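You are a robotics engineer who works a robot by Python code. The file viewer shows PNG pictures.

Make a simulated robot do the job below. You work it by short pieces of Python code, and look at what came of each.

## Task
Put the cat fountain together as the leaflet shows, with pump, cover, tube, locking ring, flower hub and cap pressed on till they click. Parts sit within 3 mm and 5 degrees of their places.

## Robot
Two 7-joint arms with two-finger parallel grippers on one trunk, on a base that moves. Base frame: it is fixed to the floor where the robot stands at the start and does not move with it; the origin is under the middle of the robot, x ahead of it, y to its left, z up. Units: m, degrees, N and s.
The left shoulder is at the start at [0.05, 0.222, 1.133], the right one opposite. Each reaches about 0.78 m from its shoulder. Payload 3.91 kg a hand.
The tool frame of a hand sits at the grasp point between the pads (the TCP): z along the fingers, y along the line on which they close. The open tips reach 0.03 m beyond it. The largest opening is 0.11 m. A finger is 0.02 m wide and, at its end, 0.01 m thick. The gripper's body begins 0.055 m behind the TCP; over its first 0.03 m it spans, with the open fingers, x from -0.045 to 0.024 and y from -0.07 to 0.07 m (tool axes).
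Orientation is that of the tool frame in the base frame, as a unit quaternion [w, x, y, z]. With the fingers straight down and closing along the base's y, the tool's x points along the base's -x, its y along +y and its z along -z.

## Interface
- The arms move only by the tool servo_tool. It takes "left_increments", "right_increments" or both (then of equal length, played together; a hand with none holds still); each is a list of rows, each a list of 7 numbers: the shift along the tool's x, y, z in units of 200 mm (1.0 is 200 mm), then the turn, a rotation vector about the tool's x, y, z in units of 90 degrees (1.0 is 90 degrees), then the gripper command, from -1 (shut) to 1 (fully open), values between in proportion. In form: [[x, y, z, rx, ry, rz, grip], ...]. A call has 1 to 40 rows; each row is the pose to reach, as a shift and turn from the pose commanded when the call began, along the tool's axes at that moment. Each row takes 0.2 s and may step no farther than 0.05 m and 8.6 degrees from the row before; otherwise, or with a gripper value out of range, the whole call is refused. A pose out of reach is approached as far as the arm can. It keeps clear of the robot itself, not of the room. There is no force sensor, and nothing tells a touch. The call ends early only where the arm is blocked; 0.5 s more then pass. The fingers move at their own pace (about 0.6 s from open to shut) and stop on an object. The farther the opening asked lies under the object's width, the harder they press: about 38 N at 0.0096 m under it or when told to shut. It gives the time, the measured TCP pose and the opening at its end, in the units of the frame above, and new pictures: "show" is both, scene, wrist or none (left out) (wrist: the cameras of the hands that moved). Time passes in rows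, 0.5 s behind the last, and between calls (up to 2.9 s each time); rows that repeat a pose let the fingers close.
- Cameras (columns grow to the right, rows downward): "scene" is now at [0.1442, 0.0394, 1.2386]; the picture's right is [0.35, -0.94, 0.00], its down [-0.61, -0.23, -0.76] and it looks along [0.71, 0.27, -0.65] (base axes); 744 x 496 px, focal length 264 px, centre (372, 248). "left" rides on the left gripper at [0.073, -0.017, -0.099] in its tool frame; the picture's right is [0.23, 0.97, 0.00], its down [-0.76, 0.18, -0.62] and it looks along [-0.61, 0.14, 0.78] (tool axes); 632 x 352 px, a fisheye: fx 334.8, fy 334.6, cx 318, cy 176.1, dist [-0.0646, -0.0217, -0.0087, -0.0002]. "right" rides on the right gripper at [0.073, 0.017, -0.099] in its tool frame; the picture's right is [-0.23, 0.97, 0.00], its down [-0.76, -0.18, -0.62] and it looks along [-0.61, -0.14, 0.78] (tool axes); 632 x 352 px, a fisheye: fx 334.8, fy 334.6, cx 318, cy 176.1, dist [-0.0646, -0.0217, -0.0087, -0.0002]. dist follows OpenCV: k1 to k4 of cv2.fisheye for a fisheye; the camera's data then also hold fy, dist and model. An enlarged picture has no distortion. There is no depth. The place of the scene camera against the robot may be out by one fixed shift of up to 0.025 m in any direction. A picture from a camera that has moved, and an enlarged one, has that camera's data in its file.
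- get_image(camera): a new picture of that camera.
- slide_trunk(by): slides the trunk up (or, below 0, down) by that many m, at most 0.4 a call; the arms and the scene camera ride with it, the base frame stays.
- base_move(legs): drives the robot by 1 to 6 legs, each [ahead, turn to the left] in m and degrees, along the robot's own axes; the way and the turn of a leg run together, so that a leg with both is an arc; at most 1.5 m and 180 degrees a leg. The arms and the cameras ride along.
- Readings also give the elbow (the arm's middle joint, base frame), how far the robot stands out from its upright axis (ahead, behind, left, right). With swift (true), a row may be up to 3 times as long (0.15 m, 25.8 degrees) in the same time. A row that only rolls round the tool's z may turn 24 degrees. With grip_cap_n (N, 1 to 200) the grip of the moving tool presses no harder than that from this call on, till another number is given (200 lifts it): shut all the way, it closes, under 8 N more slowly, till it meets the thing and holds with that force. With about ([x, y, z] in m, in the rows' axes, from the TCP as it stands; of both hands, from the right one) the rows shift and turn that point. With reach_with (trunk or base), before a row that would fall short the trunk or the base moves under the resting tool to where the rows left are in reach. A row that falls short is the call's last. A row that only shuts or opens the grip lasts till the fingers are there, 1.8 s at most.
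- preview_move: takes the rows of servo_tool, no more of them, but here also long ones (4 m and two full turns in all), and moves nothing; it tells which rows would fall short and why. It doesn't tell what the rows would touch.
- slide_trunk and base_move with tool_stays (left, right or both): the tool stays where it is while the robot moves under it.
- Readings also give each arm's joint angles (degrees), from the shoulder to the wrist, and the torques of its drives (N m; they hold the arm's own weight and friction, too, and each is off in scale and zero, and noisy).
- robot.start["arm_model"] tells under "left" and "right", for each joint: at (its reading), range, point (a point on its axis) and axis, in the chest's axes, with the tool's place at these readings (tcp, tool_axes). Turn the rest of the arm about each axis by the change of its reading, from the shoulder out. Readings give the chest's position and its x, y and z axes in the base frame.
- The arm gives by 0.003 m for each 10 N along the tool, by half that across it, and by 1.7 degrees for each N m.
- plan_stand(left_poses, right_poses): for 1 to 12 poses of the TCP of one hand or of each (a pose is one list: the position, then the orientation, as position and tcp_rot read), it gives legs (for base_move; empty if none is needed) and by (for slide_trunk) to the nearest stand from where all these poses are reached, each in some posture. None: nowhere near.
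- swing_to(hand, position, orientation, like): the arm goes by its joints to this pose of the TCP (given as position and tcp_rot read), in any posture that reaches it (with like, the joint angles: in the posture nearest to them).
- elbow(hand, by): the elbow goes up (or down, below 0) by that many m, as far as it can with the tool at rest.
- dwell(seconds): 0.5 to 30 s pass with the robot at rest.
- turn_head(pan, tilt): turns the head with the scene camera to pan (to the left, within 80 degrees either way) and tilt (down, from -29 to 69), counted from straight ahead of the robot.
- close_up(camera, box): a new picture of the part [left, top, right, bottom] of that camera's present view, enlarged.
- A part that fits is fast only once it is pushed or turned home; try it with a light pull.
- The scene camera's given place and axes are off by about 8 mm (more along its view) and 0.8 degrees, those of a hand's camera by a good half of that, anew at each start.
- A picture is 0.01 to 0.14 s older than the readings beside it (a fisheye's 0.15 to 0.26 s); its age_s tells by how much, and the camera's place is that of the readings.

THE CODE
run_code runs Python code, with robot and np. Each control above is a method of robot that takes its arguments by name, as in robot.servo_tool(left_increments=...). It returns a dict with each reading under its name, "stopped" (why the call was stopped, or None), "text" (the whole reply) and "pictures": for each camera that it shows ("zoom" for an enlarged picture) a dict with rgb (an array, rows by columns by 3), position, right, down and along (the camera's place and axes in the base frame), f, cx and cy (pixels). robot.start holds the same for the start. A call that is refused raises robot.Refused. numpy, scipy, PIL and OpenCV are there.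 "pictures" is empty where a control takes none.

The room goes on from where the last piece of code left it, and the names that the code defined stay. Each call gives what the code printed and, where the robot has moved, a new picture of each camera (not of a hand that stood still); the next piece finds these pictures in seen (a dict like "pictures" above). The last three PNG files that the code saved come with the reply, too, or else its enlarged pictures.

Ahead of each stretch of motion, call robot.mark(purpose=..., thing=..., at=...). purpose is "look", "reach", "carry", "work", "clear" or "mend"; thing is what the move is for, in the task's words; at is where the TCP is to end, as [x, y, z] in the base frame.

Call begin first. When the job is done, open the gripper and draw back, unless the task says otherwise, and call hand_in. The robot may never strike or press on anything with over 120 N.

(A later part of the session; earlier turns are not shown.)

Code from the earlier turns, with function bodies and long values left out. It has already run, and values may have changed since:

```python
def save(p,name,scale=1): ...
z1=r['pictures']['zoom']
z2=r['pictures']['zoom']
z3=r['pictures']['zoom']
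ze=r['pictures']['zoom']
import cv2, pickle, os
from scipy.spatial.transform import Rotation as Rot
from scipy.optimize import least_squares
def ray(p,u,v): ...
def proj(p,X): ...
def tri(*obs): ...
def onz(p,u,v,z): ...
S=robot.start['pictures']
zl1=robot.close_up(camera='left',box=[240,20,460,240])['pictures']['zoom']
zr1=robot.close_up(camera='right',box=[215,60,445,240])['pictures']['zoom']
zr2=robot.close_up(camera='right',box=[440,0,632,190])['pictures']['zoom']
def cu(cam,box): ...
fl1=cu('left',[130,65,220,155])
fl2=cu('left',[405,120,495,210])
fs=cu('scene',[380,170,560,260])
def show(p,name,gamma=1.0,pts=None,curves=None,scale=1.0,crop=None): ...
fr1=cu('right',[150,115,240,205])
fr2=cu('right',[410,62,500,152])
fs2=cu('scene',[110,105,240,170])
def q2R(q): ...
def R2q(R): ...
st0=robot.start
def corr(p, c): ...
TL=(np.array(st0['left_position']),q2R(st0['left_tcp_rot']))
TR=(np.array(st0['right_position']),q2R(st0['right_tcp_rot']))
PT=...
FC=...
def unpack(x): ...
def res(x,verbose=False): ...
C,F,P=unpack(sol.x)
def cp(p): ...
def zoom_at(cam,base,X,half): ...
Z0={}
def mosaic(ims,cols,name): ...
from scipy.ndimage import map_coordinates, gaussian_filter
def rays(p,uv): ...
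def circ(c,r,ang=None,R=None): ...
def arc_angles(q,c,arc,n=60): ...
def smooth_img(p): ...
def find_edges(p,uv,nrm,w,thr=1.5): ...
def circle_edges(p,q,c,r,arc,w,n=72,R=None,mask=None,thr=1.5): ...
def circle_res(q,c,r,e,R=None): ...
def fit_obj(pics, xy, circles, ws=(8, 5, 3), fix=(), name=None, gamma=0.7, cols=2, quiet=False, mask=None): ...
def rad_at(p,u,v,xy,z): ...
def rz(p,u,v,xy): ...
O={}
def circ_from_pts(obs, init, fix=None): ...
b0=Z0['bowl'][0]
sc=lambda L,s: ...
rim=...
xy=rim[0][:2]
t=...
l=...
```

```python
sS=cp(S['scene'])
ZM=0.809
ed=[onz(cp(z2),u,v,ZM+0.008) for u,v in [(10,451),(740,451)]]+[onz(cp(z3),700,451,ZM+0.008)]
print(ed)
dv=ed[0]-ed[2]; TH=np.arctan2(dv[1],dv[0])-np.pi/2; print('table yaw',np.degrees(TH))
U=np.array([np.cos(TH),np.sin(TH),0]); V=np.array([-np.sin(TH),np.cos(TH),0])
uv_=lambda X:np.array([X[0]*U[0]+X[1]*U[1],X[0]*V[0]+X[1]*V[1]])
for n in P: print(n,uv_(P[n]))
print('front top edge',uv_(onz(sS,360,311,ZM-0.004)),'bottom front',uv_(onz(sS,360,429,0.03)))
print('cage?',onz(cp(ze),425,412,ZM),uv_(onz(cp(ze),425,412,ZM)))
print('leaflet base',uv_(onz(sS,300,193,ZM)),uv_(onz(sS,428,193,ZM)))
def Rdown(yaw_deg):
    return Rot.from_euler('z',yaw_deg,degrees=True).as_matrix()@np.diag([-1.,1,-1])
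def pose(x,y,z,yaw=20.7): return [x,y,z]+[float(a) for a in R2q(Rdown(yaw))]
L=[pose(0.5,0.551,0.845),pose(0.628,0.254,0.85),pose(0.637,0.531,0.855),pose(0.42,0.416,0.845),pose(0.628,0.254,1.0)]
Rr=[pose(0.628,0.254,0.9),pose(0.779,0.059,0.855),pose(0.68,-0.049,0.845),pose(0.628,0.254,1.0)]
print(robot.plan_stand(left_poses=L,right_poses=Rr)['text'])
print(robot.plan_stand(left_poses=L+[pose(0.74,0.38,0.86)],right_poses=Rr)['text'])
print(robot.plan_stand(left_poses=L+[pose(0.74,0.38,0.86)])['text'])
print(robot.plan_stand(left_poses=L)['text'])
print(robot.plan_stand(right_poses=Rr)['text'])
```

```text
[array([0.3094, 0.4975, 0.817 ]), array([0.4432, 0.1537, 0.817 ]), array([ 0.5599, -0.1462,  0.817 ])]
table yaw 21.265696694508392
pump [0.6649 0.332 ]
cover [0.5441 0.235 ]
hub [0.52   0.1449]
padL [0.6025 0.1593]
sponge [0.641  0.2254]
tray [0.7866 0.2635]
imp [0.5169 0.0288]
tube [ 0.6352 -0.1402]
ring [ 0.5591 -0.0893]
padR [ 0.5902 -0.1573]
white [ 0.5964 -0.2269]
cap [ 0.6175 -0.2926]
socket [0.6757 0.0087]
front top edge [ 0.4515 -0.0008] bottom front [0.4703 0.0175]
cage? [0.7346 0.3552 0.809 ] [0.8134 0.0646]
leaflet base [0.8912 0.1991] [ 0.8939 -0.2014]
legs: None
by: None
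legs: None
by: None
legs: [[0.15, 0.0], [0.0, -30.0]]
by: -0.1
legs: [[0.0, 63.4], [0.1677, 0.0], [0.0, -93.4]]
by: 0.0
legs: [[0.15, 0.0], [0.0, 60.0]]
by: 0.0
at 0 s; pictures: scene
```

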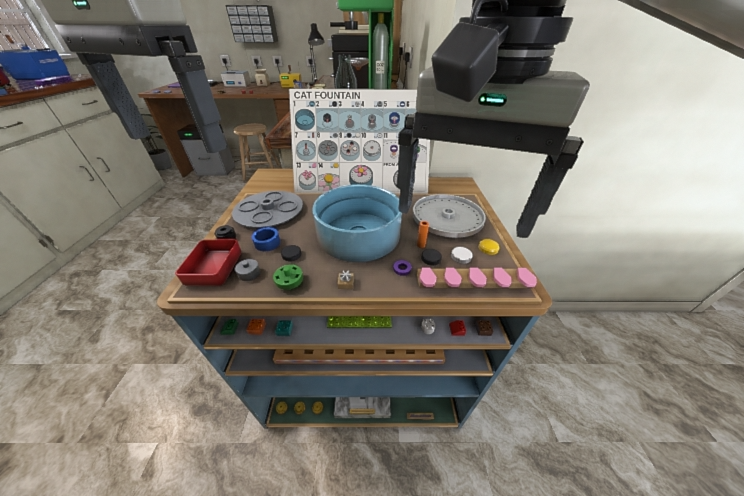

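```python
AM=robot.start['arm_model']
def fk(side,qdeg):
    m=AM[side]; R=np.eye(3); t=np.zeros(3); pts=[];axs=[]
    for i in range(7):
        p=R@np.array(m['point'][i])+t; a=R@np.array(m['axis'][i]); a/=np.linalg.norm(a)
        pts.append(p);axs.append(a)
        Ri=Rot.from_rotvec(a*np.radians(qdeg[i]-m['at'][i])).as_matrix()
        R=Ri@R; t=Ri@(t-p)+p
    return R@np.array(m['tcp'])+t, R@np.array(m['tool_axes']).T, np.array(pts),np.array(axs)
def ik(side,p,Rt,q0,iters=60):
    rg=np.array(AM[side]['range']); mid=rg.mean(1); hw=(rg[:,1]-rg[:,0])/2; q=np.array(q0,float)
    for it in range(iters):
        pp,RR,pts,axs=fk(side,q)
        e=np.concatenate([p-pp,0.2*Rot.from_matrix(Rt@RR.T).as_rotvec()])
        J=np.concatenate([np.cross(axs,pp-pts).T,0.2*axs.T])
        Ji=J.T@np.linalg.inv(J@J.T+1e-5*np.eye(6))
        g=-((q-mid)/hw)**3*0.15*(it<iters-8)
        dq=Ji@e+(np.eye(7)-Ji@J)@g
        dq*=min(1,0.3/np.abs(dq).max())
        q=np.clip(q+np.degrees(dq),rg[:,0]+1,rg[:,1]-1)
    return q,np.linalg.norm(e),pts[3]
def tw(u,v,z): return u*U+v*V+np.array([0,0,z])
tg=dict(pump=(0.665,0.332,0.845),bowl=(0.678,0.009,0.855),bowlhi=(0.678,0.009,1.0),imp=(0.517,0.029,0.855),imphi=(0.517,0.029,0.94),cover=(0.544,0.235,0.845),cage=(0.845,0.05,0.86),pad2=(0.84,-0.06,0.845),tray=(0.787,0.264,0.855),lid=(0.747,-0.228,0.86),cap=(0.6175,-0.293,0.845),pet1=(0.52,-0.14,0.86),pet5=(0.52,-0.35,0.86))
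def eval_stand(u0,v0,phi,zc,yaw):
    h=np.degrees(TH)+phi; Rb=Rot.from_euler('z',h,degrees=True).as_matrix(); b=tw(u0,v0,zc)
    print('stand',b,'heading',h)
    for n,t in tg.items():
        q,e,el=ik('left',Rb.T@(tw(*t)-b),Rb.T@Rdown(yaw),AM['left']['at'])
        print('  ',n,np.round(q),'err %.1f'%(e*1000),'elbow',np.round(el+[0,0,zc],2))
eval_stand(0.145,-0.095,-33,1.133,0)
```

```text
stand [ 0.1696 -0.0359  1.133 ] heading -11.734303305491608
   pump [ 42. 109. -81.  86. 110. -55. -17.] err 0.0 elbow [0.   0.51 1.19]
   bowl [-50. 120.  19. 106. 102. -52.  42.] err 0.0 elbow [0.18 0.48 1.22]
   bowlhi [-26. 117.  21. 108. 111. -76.  38.] err 0.0 elbow [0.13 0.48 1.25]
   imp [  7.  90. -32. 142.  71. -75.  66.] err 0.0 elbow [0.07 0.52 1.13]
   imphi [  9. 107. -16. 143.  94. -72.  63.] err 17.7 elbow [0.06 0.51 1.22]
   cover [ 31. 124. -81. 125.  93. -38.  14.] err 0.0 elbow [-0.02  0.48  1.26]
   cage [-65. 134.  24.  54. 137. -60.  -2.] err 67.5 elbow [0.25 0.43 1.21]
   pad2 [-65. 146.  25.  52. 141. -59.   8.] err 120.1 elbow [0.29 0.38 1.22]
   tray [ 24.  80. -27.  60.  83. -83. -13.] err 0.0 elbow [0.09 0.51 1.08]
   lid [-65. 146.  43.  65. 125. -59.  39.] err 147.5 elbow [0.29 0.38 1.23]
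   cap [-65. 146.  50.  86. 110. -56.  69.] err 169.5 elbow [0.29 0.38 1.23]
   pet1 [-63. 145.  40. 125.  91. -50.  92.] err 0.0 elbow [0.28 0.38 1.23]
   pet5 [-65. 146.  59.  94. 103. -59.  89.] err 220.8 elbow [0.29 0.37 1.23]
at 0 s; pictures: none, as the robot has not moved
```

```python
def eval_stand(u0,v0,phi,zc,yaw,q0=[60,30,-70,90,90,-90,0]):
    h=np.degrees(TH)+phi; Rb=Rot.from_euler('z',h,degrees=True).as_matrix(); b=tw(u0,v0,zc)
    print('stand',b,'heading',h)
    for n,t in tg.items():
        q,e,el=ik('left',Rb.T@(tw(*t)-b),Rb.T@Rdown(yaw),q0,100)
        print('  ',n,np.round(q),'err %.1f'%(e*1000),'elbow',np.round(el+[0,0,zc],2))
eval_stand(0.145,-0.095,-33,1.133,0)
eval_stand(0.145,-0.095,-40,1.2,0)
print(robot.preview_move(left_increments=[[0,0,0.5,0,0,0,1]]))
```

```text
stand [ 0.1696 -0.0359  1.133 ] heading -11.734303305491608
   pump [ 43. 109. -82.  86. 110. -56. -16.] err 0.0 elbow [-0.    0.51  1.19]
   bowl [ 53.  74. -63. 106.  78. -84.  42.] err 0.0 elbow [0.13 0.5  1.08]
   bowlhi [  83.   76.  -71.  108.   92. -102.   43.] err 0.0 elbow [0.14 0.51 1.13]
   imp [ 24.  90. -49. 142.  71. -75.  66.] err 0.0 elbow [0.07 0.52 1.13]
   imphi [ 29.  97. -33. 143.  91. -83.  63.] err 16.4 elbow [0.05 0.52 1.17]
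   cover [ 29. 124. -81. 125.  93. -37.  14.] err 0.0 elbow [-0.02  0.48  1.26]
   cage [ 66.  55. -62.  52.  75. -88.   6.] err 0.0 elbow [0.22 0.46 1.07]
   pad2 [ 69.  40. -63.  46.  70. -87.  14.] err 0.0 elbow [0.28 0.4  1.05]
   tray [ 36.  82. -44.  60.  89. -80. -13.] err 0.0 elbow [0.09 0.52 1.1 ]
   lid [ 74.  26. -74.  57.  73. -89.  40.] err 0.0 elbow [0.32 0.34 1.06]
   cap [ 73.  22. -83.  77.  75. -87.  66.] err 0.0 elbow [0.32 0.31 1.05]
   pet1 [ 70.  50. -86. 125.  73. -88.  86.] err 0.0 elbow [0.24 0.44 1.07]
   pet5 [ 77.  10. -88.  81.  77. -88.  82.] err 0.0 elbow [0.34 0.25 1.07]
stand [ 0.1696 -0.0359  1.2   ] heading -18.734303305491608
   pump [  48.  108. -104.   80.  121.  -41.  -25.] err 0.0 elbow [-0.01  0.51  1.24]
   bowl [ 28.  81. -52. 106.  75. -69.  43.] err 0.0 elbow [0.09 0.51 1.15]
   bowlhi [ 42.  90. -44. 114.  89. -88.  42.] err 0.0 elbow [0.07 0.52 1.2 ]
   imp [ 11.  95. -57. 138.  55. -57.  75.] err 0.0 elbow [0.06 0.52 1.21]
   imphi [ 21. 109. -52. 143.  75. -59.  68.] err 33.3 elbow [0.03 0.51 1.28]
   cover [  2. 117. -82. 118.  86.  -9.  27.] err 0.0 elbow [0.05 0.5  1.32]
   cage [ 49.  62. -52.  54.  76. -79.   6.] err 0.0 elbow [0.17 0.48 1.11]
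   pad2 [ 56.  48. -57.  49.  69. -80.  15.] err 0.0 elbow [0.23 0.43 1.09]
   tray [ 15.  88. -49.  57. 109. -61. -18.] err 0.0 elbow [0.07 0.52 1.18]
   lid [ 63.  36. -69.  62.  69. -83.  42.] err 0.0 elbow [0.28 0.38 1.09]
   cap [ 62.  30. -78.  80.  67. -83.  68.] err 0.0 elbow [0.29 0.35 1.08]
   pet1 [ 48.  57. -75. 125.  60. -85.  85.] err 0.0 elbow [0.19 0.46 1.08]
   pet5 [ 65.  18. -84.  84.  67. -85.  84.] err 0.0 elbow [0.31 0.3  1.08]
{'stopped': None, 'text': 'every row is in reach', 'every row is in reach': '', 'pictures': {}}
at 0 s; pictures: scene
```

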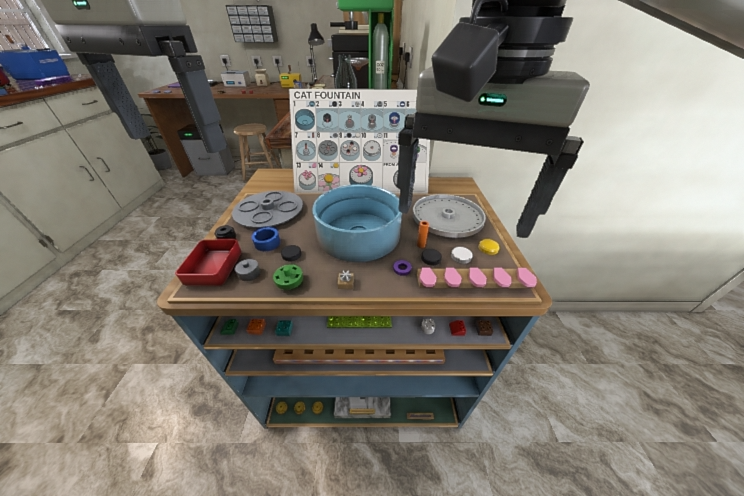

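```python
robot.mark(purpose='reach',thing='pump',at=[0.50,0.551,0.85])
r=robot.base_move(legs=[[0.14,-17]]); print(r['text'])
r=robot.turn_head(pan=43,tilt=45); print(r['text']); ST=r
```

```text
t: 1.7
left_position: [0.584, 0.2205, 1.1372]
left_tcp_rot: [0.0, 0.147, 0.989, 0.0]
left_width: 0.11
left_joint angles: [-8.5, 123.4, 23.8, 104.3, 125.3, -93.4, 25.0]
left_joint torques: [6.28, 8.06, 6.0, -2.28, 0.04, -0.08, 0.0]
left_elbow: [0.3606, 0.4034, 1.2964]
right_position: [0.5297, -0.1052, 1.086]
right_tcp_rot: [0.0, 0.147, 0.989, -0.001]
right_width: 0.1101
right_joint angles: [97.0, 5.5, -71.2, 85.4, 95.7, -109.9, 82.1]
right_joint torques: [12.81, 0.09, 4.64, -0.28, 0.03, -0.1, -0.03]
right_elbow: [0.3955, -0.3411, 1.1783]
trunk travel left (down, up): [-0.375, 0.107]
robot x, y, heading: [0.1346, -0.0185, -17.1]
stands out: [0.447, 0.293, 0.539, 0.294]
chest position: [0.1356, -0.0192, 1.1324]
chest axes: [[0.9568, -0.2908, -0.0003], [0.2908, 0.9568, 0.0002], [0.0002, -0.0002, 1.0]]
head pan, tilt: [20.7, 40.7]
t: 2.9
left_position: [0.5844, 0.2205, 1.1372]
left_tcp_rot: [0.0, 0.147, 0.989, 0.0]
left_width: 0.11
left_joint angles: [-8.5, 123.4, 23.8, 104.3, 125.3, -93.3, 25.0]
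left_joint torques: [6.37, 8.18, 5.97, -2.3, 0.04, -0.11, -0.01]
left_elbow: [0.3597, 0.4007, 1.2996]
right_position: [0.53, -0.1052, 1.0862]
right_tcp_rot: [0.0, 0.147, 0.989, -0.001]
right_width: 0.1101
right_joint angles: [97.0, 5.5, -71.2, 85.4, 95.7, -109.9, 82.1]
right_joint torques: [12.57, -0.19, 4.63, -0.24, 0.02, -0.1, -0.05]
right_elbow: [0.3974, -0.3413, 1.178]
trunk travel left (down, up): [-0.375, 0.107]
robot x, y, heading: [0.1351, -0.0186, -17.1]
stands out: [0.447, 0.293, 0.539, 0.294]
chest position: [0.1359, -0.0191, 1.1324]
chest axes: [[0.9567, -0.2911, 0.0], [0.2911, 0.9567, 0.0], [0.0, 0.0, 1.0]]
head pan, tilt: [43.1, 45.0]
at 3 s; pictures: scene, right, left
```

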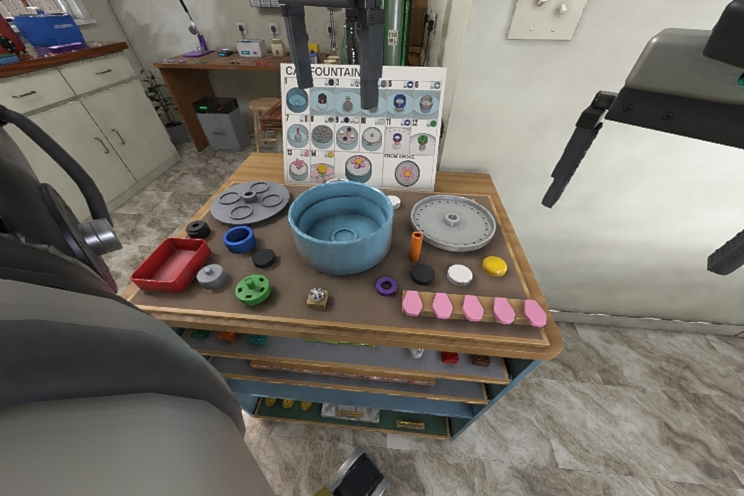

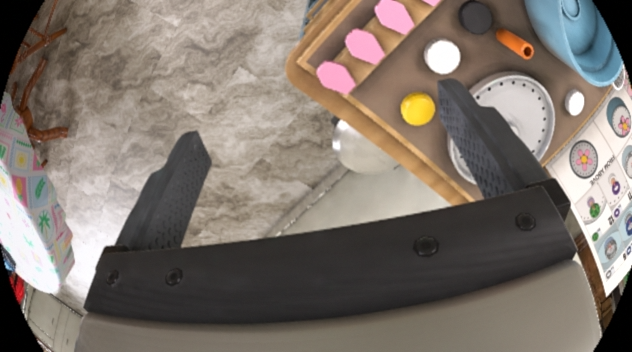

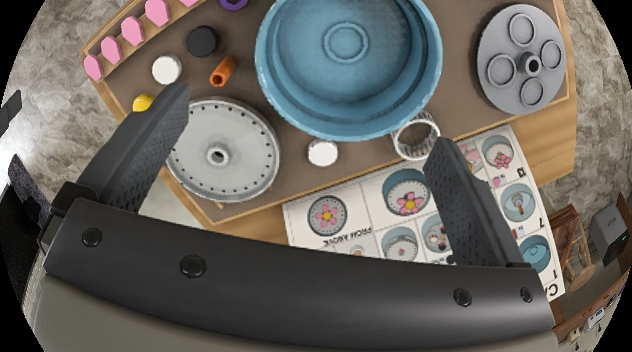

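```python
S1={c:dict(seen[c],cam=c) for c in seen}; ST1=ST
for c in S1: print(c,{k:v for k,v in S1[c].items() if k in('position','right','down','along')})
la=cu('scene',[380,75,450,122]); lb=cu('scene',[375,112,445,159]); lc=cu('scene',[335,145,440,195])
show(la,'a.png',scale=1.4);show(lb,'b.png',scale=1.4);show(lc,'c.png',scale=1.6)
```

```text
scene {'position': array([0.2696, 0.0155, 1.2304]), 'right': array([ 0.4405, -0.8978,  0.    ]), 'down': array([-0.6348, -0.3114, -0.7072]), 'along': array([ 0.6349,  0.3115, -0.707 ])}
right {'position': array([ 0.4652, -0.0668,  1.1826]), 'right': array([ 0.5007,  0.8657, -0.0008]), 'down': array([ 0.6768, -0.3908,  0.6239]), 'along': array([ 0.5397, -0.3129, -0.7815])}
left {'position': array([0.5089, 0.2261, 1.2357]), 'right': array([0.0657, 0.9978, 0.0006]), 'down': array([ 0.7804, -0.0518,  0.6232]), 'along': array([ 0.6219, -0.0406, -0.7821])}
at 3 s; pictures: a.png, b.png, c.png
```

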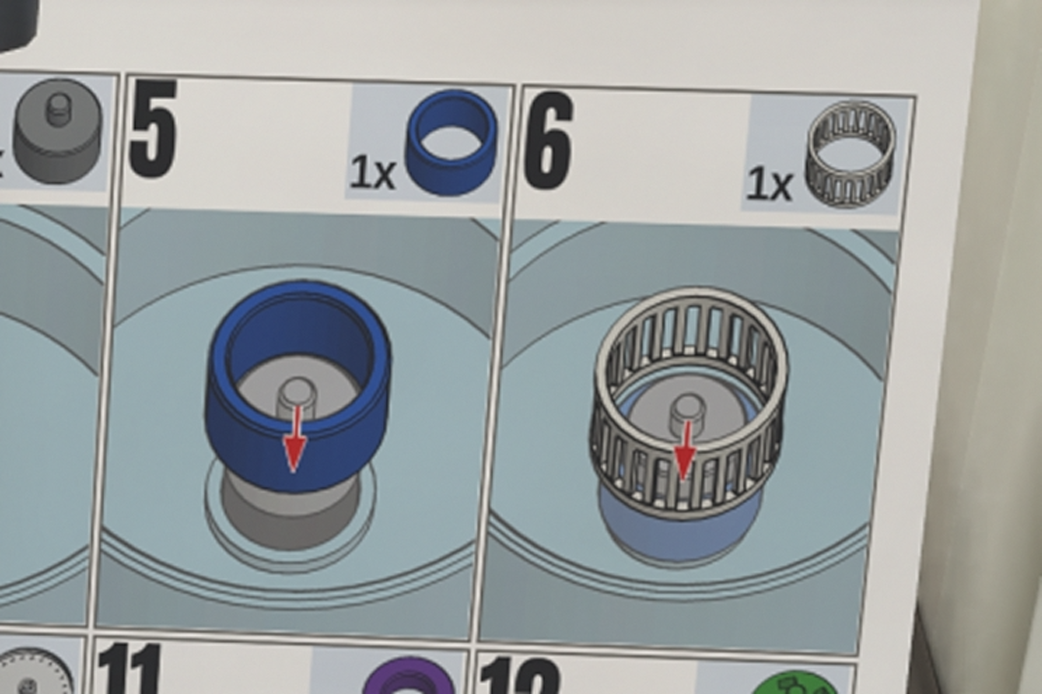

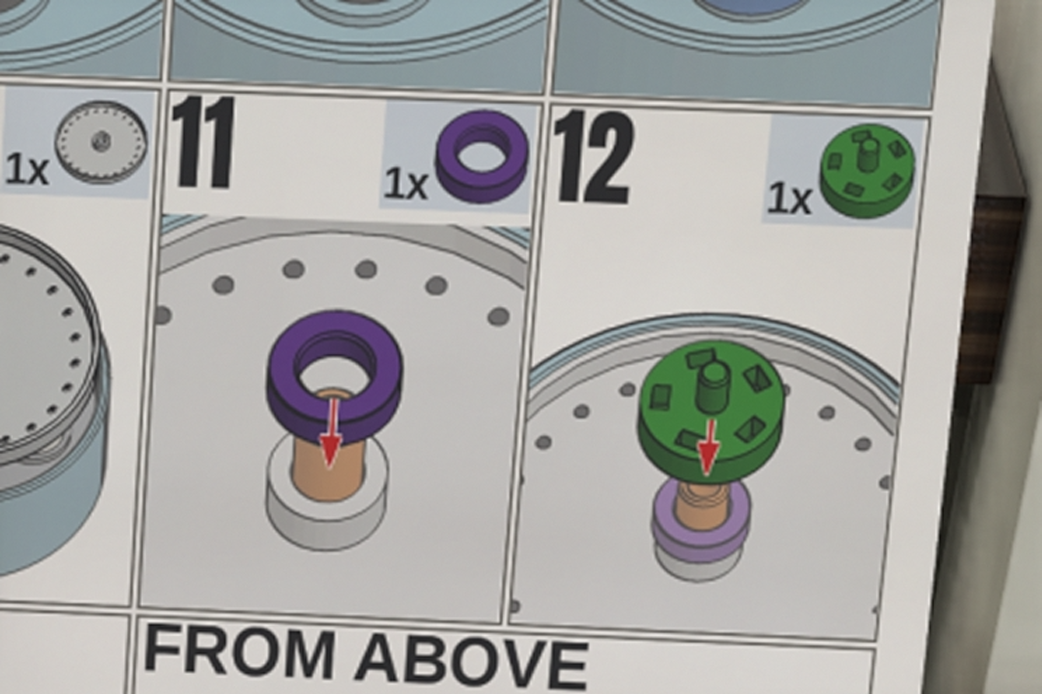

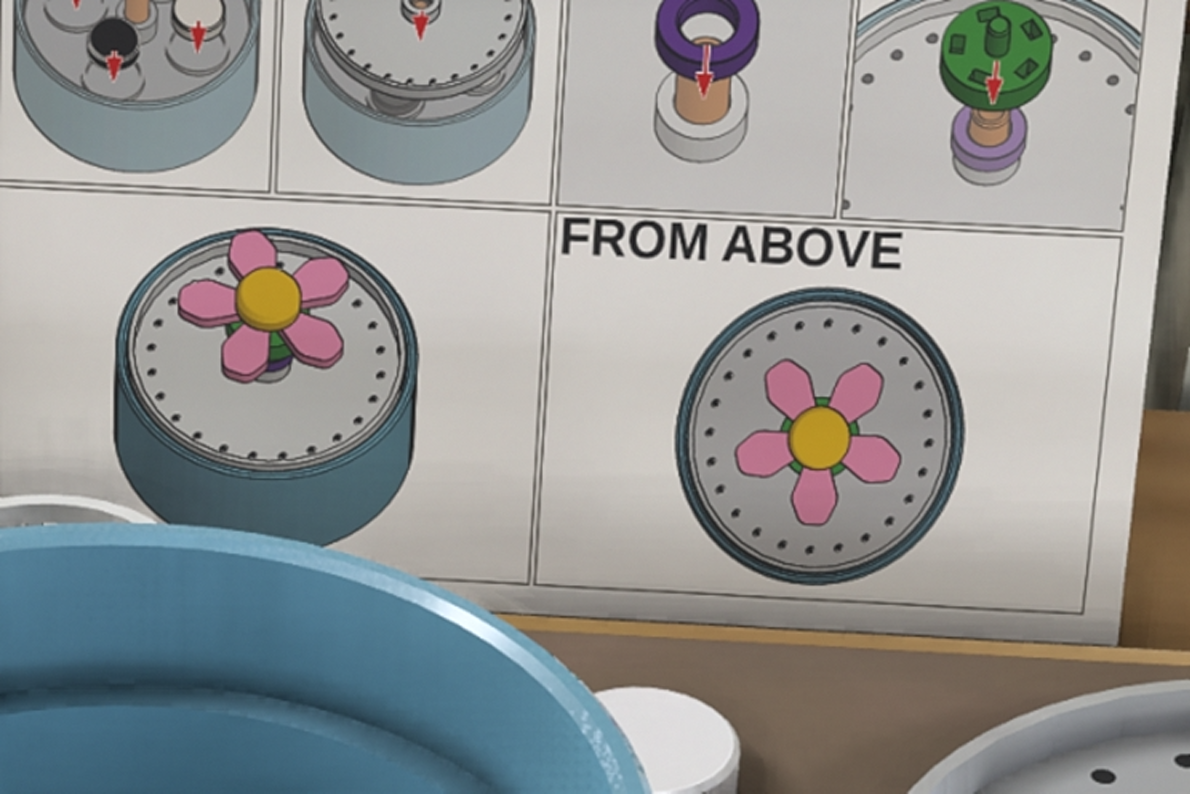

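```python
print(ST['left_position'],ST['left_tcp_rot'],ST['left_joint angles'],ST['left_width'])
P.update(bowl=np.array([0.6283,0.2543,0.86]),lid=np.array([0.7791,0.059,0.83]))
P['cage']=onz(cp(S1['left']),417,137,0.835); P['pad2']=onz(cp(S1['left']),322,154,0.822); print(P['cage'],P['pad2'],uv_(P['cage']),uv_(P['pad2']))
Z1={}
for n,h in dict(socket=40,cage=40,pad2=40,tube=40,padR=40,white=40,lid=65,tray=65,bowl=105).items():
    Z1[n]={'left':zoom_at('left',S1['left'],P[n],h)}
for n,h in dict(socket=25,pump=25,cover=25,hub=25,sponge=25,padL=25,imp=25,ring=25,pad2=25,tube=25,padR=25,white=25,cap=25,lid=35,tray=35,bowl=52).items():
    Z1.setdefault(n,{})['scene']=zoom_at('scene',S1['scene'],P[n]-[0,0,0.02*(n=='tube')],h)
for n,h in dict(cap=40,white=40,tube=40,padR=40).items():
    Z1[n]['right']=zoom_at('right',S1['right'],P[n],h)
Z1['pet']={'scene':cu('scene',[398,280,478,333]),'scene2':cu('scene',[470,285,550,338]),'right':cu('right',[300,0,420,105]),'left':cu('left',[75,0,180,90])}
mosaic([show(Z1[n]['left'],None,0.9) for n in ['socket','cage','lid','bowl']],2,'a.png')
mosaic([show(p,None,1.3) for p in Z1['pet'].values()],2,'b.png')
mosaic([show(Z1[n]['scene'],None,0.8) for n in ['socket','imp','ring','cap']],2,'c.png')
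```

```text
[0.5844, 0.2205, 1.1372] [0.0, 0.147, 0.989, 0.0] [-8.5, 123.4, 23.8, 104.3, 125.3, -93.3, 25.0] 0.11
[0.761  0.3522 0.835 ] [0.7927 0.2147 0.822 ] [0.837  0.0522] [ 0.8165 -0.0874]
at 3 s; pictures: a.png, b.png, c.png
```

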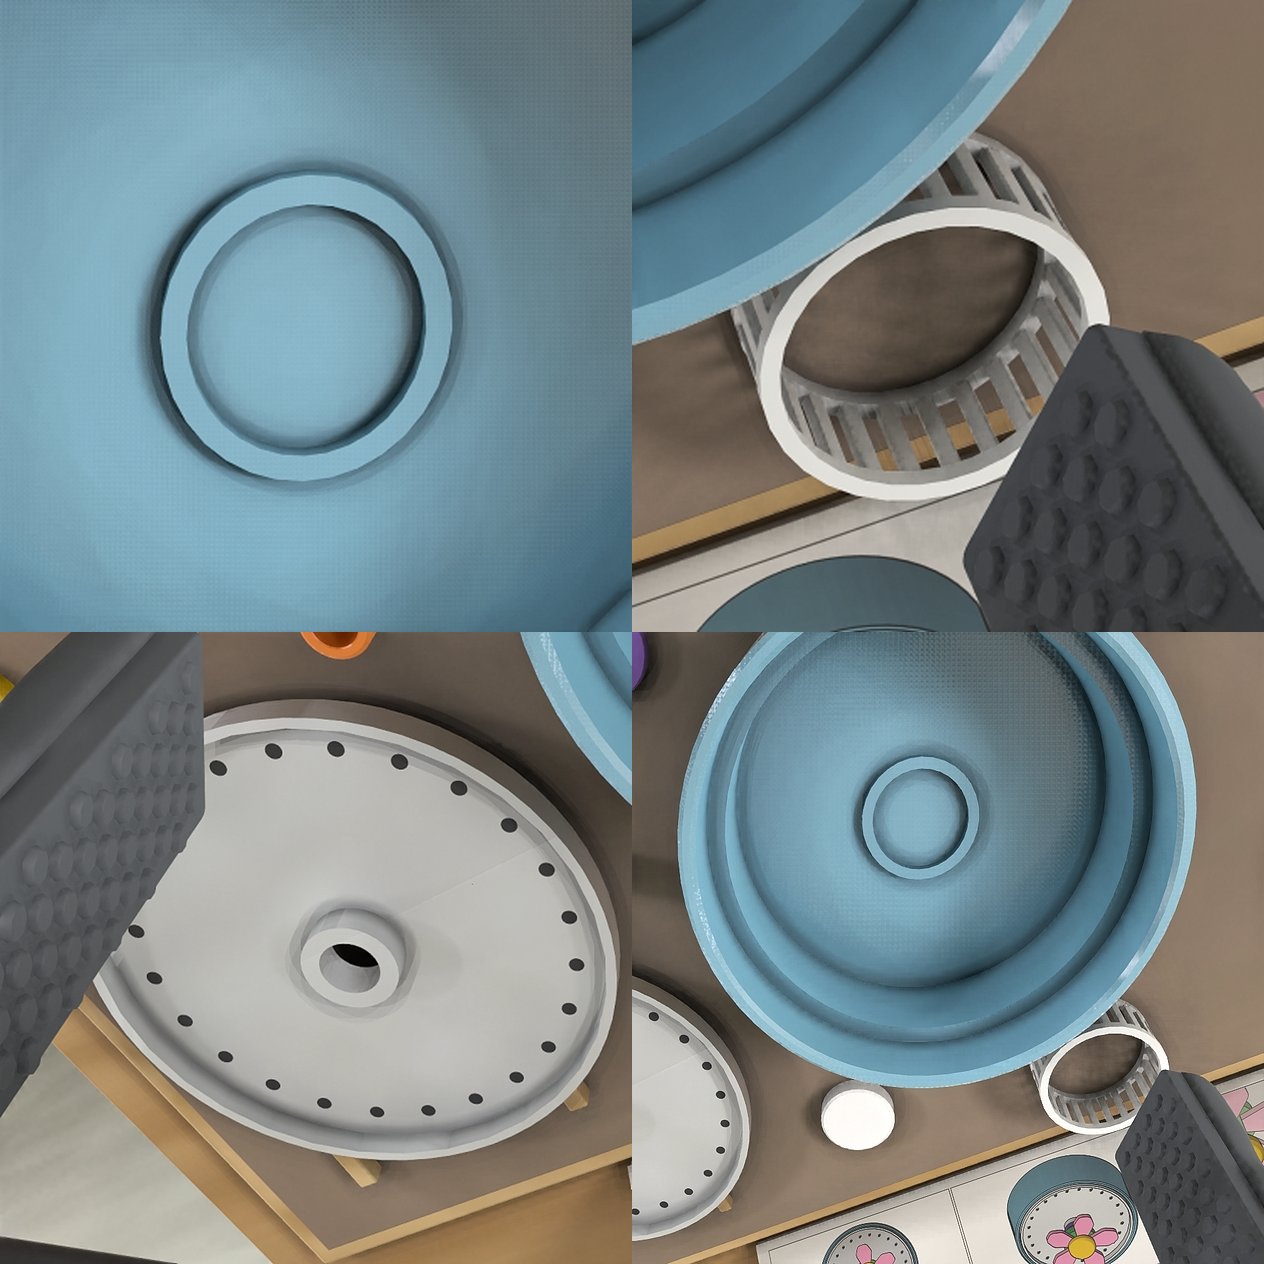

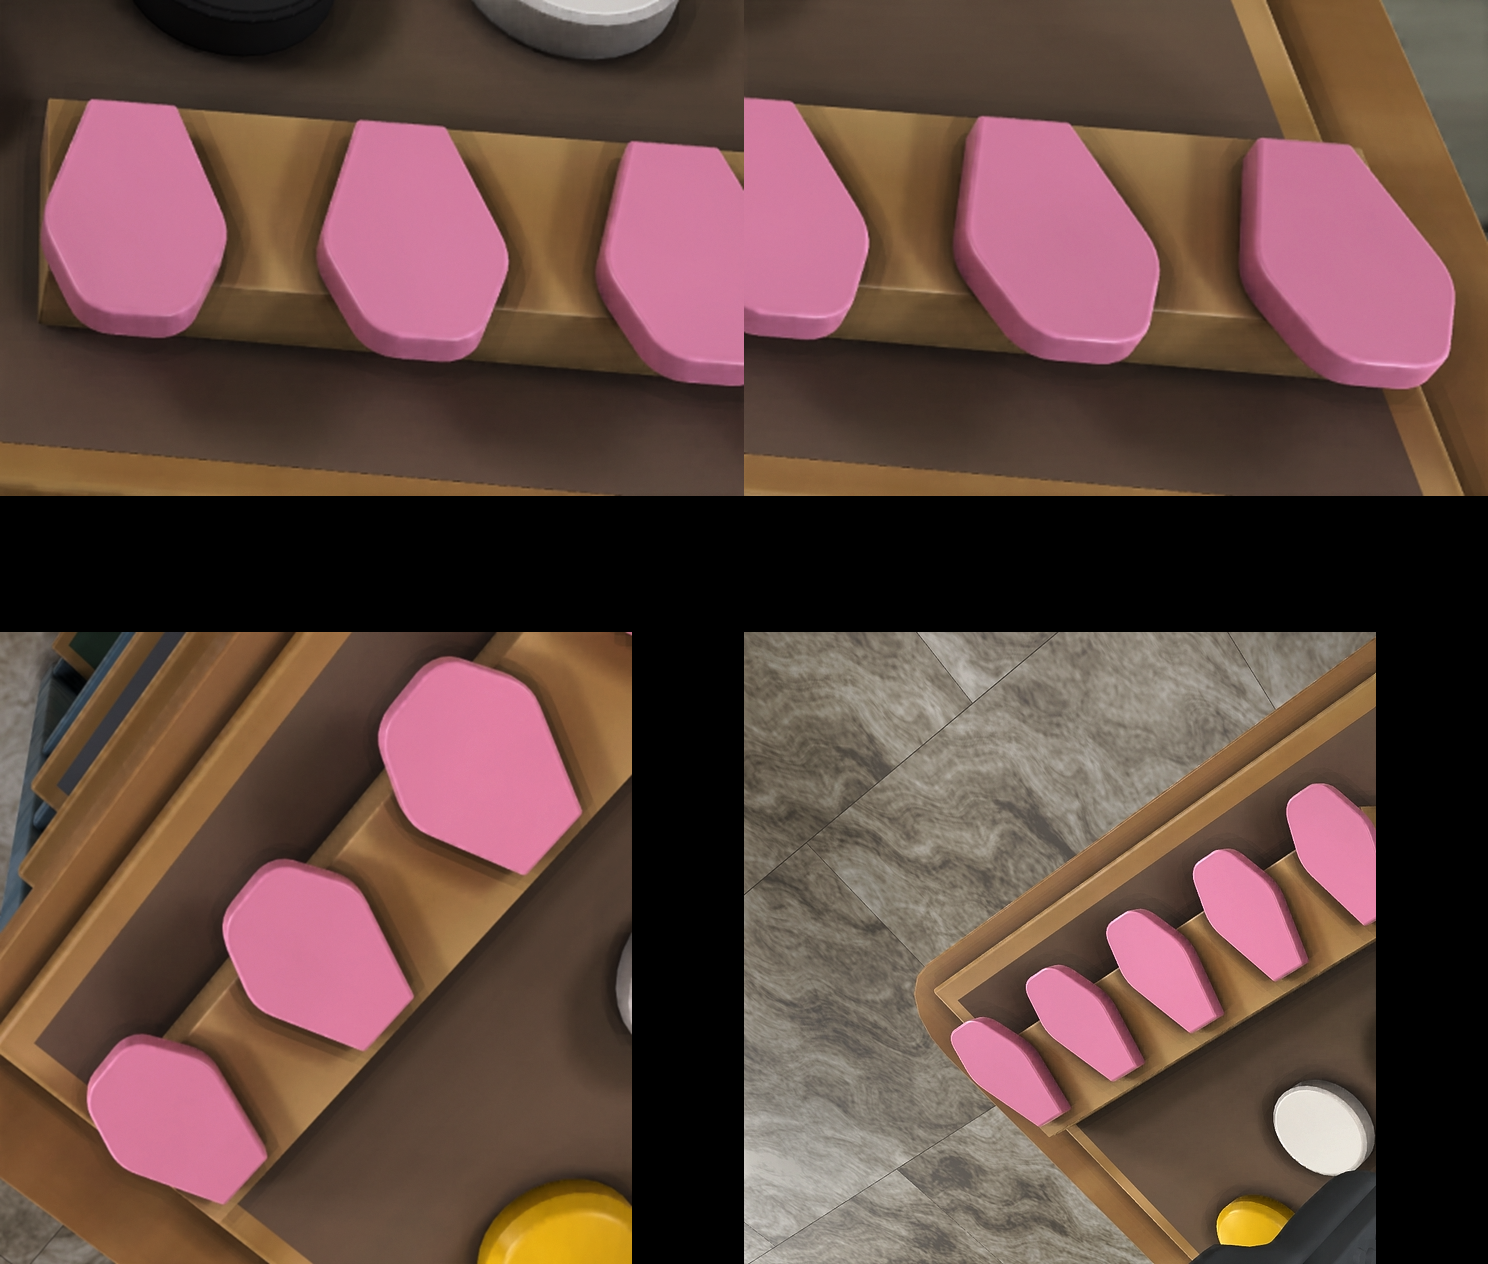

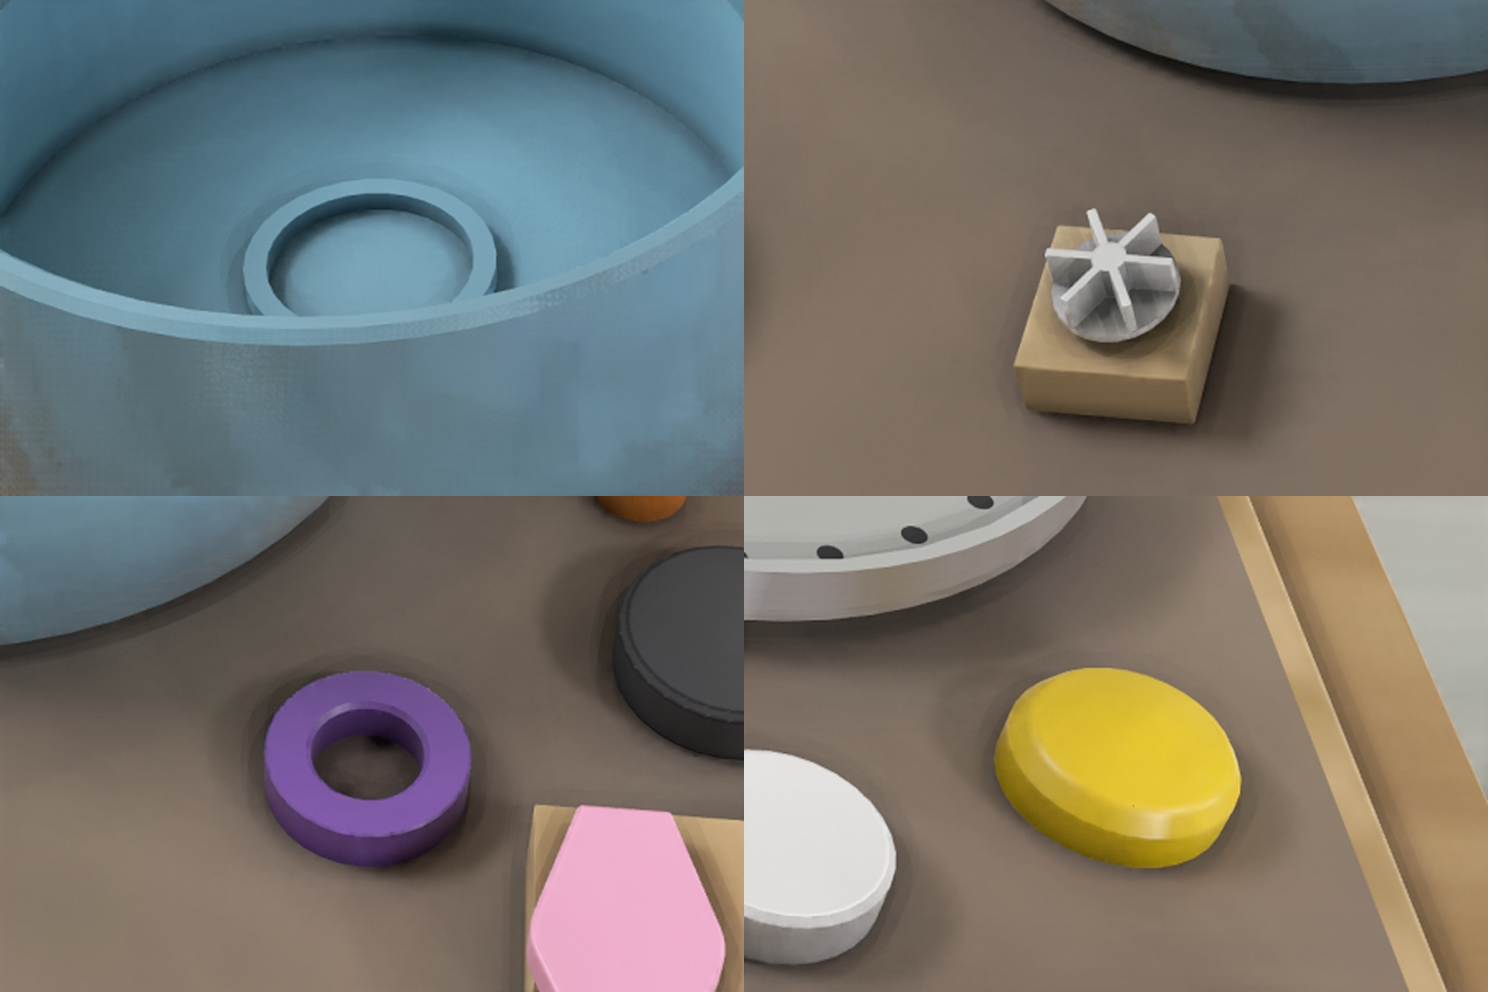

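```python
def mkT(p,R):
    T=np.eye(4);T[:3,:3]=R;T[:3,3]=p;return T
def dT(c): return mkT(c[:3],Rot.from_rotvec(c[3:6]).as_matrix())
def ortho(R):
    u,_,vt=np.linalg.svd(R);return u@vt
def camT(p): return mkT(p['position'],ortho(np.stack([p['right'],p['down'],p['along']],1)))
def tcpT(st,side='left'): return mkT(st[side+'_position'],q2R(st[side+'_tcp_rot']))
HE0={'left':mkT([0.073,-0.017,-0.099],ortho((TL[1].T@camT(S['left'])[:3,:3]+q2R(ST1['left_tcp_rot']).T@camT(S1['left'])[:3,:3])/2)),
     'right':mkT([0.073,0.017,-0.099],ortho((TR[1].T@camT(S['right'])[:3,:3]+q2R(ST1['right_tcp_rot']).T@camT(S1['right'])[:3,:3])/2))}
X={};PRI={}
def par(n,v,sig,mean=None):
    X[n]=np.array(v,float).ravel().copy(); PRI[n]=(np.array(v if mean is None else mean,float).ravel().copy(),np.broadcast_to(np.array(sig,float),X[n].shape).copy())
rad=np.radians
for c in('left','right'): par('he_'+c,C[c],[0.004]*3+[rad(0.4)]*3,np.zeros(6))
par('sc0',C['scene'],[0.015]*3+[rad(0.6)]*3,np.zeros(6)); par('sc1',C['scene'],[0.015]*3+[rad(0.6)]*3,np.zeros(6))
par('base0',np.zeros(6),[0.002,0.002,1e-5,1e-5,1e-5,rad(0.2)]); par('F',F,[0.002,0.001,0.0005],[0.01,0.055,0.03])
VIEW={}
def add_view(vid,cam,T,stand=1,sig=(0.0003,0.06)):
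    VIEW[vid]=dict(cam=cam,T=T,stand=stand)
    if cam!='scene': par('v_'+vid,np.zeros(6),[sig[0]]*3+[rad(sig[1])]*3)
add_view('L0','left',tcpT(st0),0);add_view('R0','right',tcpT(st0,'right'),0);add_view('sc0','scene',camT(S['scene']),0)
add_view('L1','left',tcpT(ST1));add_view('R1','right',tcpT(ST1,'right'));add_view('sc1','scene',camT(S1['scene']))
def vdeps(vid):
    v=VIEW[vid]; d=[vid] if v['cam']=='scene' else ['v_'+vid,'he_'+v['cam']]
    return d+(['base0'] if v['stand']==0 else [])
def vtcp(vid):
    v=VIEW[vid]; T=v['T']@dT(X['v_'+vid])
    return dT(X['base0'])@T if v['stand']==0 else T
def vT(vid):
    v=VIEW[vid]
    if v['cam']=='scene':
        T=v['T']@dT(X[vid]); return dT(X['base0'])@T if v['stand']==0 else T
    return vtcp(vid)@HE0[v['cam']]@dT(X['he_'+v['cam']])
def withT(p,T):
    q={k:p[k] for k in ('f','cx','cy','fy','dist','model') if k in p}
    q['position']=T[:3,3]; q['right'],q['down'],q['along']=T[:3,:3].T; return q
def cp(p): return withT(p,vT(p['vid']))
v0={'scene':'sc0','left':'L0','right':'R0'};v1={'scene':'sc1','left':'L1','right':'R1'}
for p in [z1,z2,z3,ze,zl1,zr1,zr2,fl1,fl2,fr1,fr2,fs,fs2]+list(S.values())+[p for n in Z0 for p in Z0[n]]: p['vid']=v0[p['cam']]
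for p in list(S1.values())+[p for n in Z1 for p in Z1[n].values()]: p['vid']=v1[p['cam']]
BL={}  # name -> (deps, fn)
def solve(iters=6,free=None,verbose=False):
    keys=[k for k in X if (free is None or k in free)]; idx={};n=0
    for k in keys: idx[k]=slice(n,n+len(X[k])); n+=len(X[k])
    for it in range(iters):
        H=np.zeros((n,n));g=np.zeros(n);cost=0
        for k in keys:
            w=1/PRI[k][1]**2; H[idx[k],idx[k]]+=np.diag(w); g[idx[k]]+=w*(X[k]-PRI[k][0])
        for nm,(deps,fn,wt) in BL.items():
            deps=[d for d in deps if d in idx]
            if not deps: continue
            r=fn()
            if len(r)==0: continue
            cols=[];J=[]
            for d in deps:
                for j in range(len(X[d])):
                    X[d][j]+=1e-6; J.append((fn()-r)/1e-6); X[d][j]-=1e-6; cols.append(idx[d].start+j)
            J=np.array(J).T; w=wt/(1+(r/1.5)**2)
            H[np.ix_(cols,cols)]+=J.T@(J*w[:,None]); g[cols]+=J.T@(w*r); cost+=np.sum(w*r*r)
        D=1/np.sqrt(np.diag(H)); Hn=H*D*D[:,None]; dx=-D*np.linalg.solve(Hn,g*D)
        for k in keys: X[k]+=dx[idx[k]]
        if np.abs(dx).max()<5e-6: break
    cov=np.linalg.inv(Hn)*D*D[:,None]
    return {k:np.sqrt(np.diag(cov)[idx[k]]) for k in keys}
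def add_pt(name,p,u,v,sig=1.5):
    BL[('pt',name,id(p))]=(vdeps(p['vid'])+[name],lambda:(proj(cp(p),X[name])[0]-[u,v])/sig,1)
def add_fc(p,hv,sx,sy,u,v,sig):
    def fn():
        T=vtcp(hv); return (proj(cp(p),T[:3,3]+T[:3,:3]@(X['F']*[sx,sy,1]))[0]-[u,v])/sig
    BL[('fc',id(p),sx,sy,hv)]=(list(set(vdeps(p['vid'])+['v_'+hv,'F']+(['base0'] if VIEW[hv]['stand']==0 else []))),fn,1)
for p,T,sx,sy,u,v in FC: add_fc(p,'L0' if T is TL else 'R0',sx,sy,u,v,1.5 if p['cam']!='scene' else 5)
for n in PT:
    par('p_'+n,P[n],0.05)
    for p,u,v in PT[n]: add_pt('p_'+n,p,u,v,2.5)
for n,c,u,v in [('socket','left',306,328),('socket','scene',370,264),('imp','scene',364,256),('ring','scene',368,253),('cap','scene',378,243)]: add_pt('p_'+n,Z1[n][c],u,v,3)
add_pt('p_imp',Z0['imp'][0],365,212,1.5); add_pt('p_imp',Z0['imp'][1],336,370,1.5)
sd=solve(10)
for k in ['he_left','he_right','sc0','sc1','base0']: print(k,X[k][:3]*1000,np.degrees(X[k][3:]),'sd',sd[k][:3]*1000,np.degrees(sd[k][3:]))
mosaic([show(Z1[n]['scene'],None,0.7,pts=proj(cp(Z1[n]['scene']),X['p_'+n])) for n in ['pump','tray','tube','hub']],2,'a.png')
mosaic([show(Z1[n][c],None,0.7,pts=proj(cp(Z1[n][c]),X['p_'+n])) for n,c in [('tray','left'),('tube','left'),('tube','right'),('cap','right')]],2,'b.png')
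```

```text
he_left [ 1.3336 -0.0128  6.089 ] [ 0.3052  0.1438 -0.3026] sd [0.7685 0.6606 1.1375] [0.2226 0.2623 0.0817]
he_right [0.1675 2.0525 1.0739] [-0.1155  0.1164  0.0366] sd [0.5997 0.7396 1.1557] [0.2567 0.1996 0.0765]
sc0 [ 4.1922 14.8702 18.6215] [ 0.2219 -0.0676 -0.5055] sd [1.5309 1.7134 1.1477] [0.2777 0.2032 0.1379]
sc1 [ 4.9228 13.2853 20.712 ] [ 0.0109 -0.2248 -0.2497] sd [4.9031 4.392  3.1101] [0.4913 0.4946 0.2669]
base0 [-0.6516  0.4472  0.    ] [-0.     -0.      0.0336] sd [1.5263 1.557  0.01  ] [0.0006 0.0006 0.1446]
at 3 s; pictures: a.png, b.png
```

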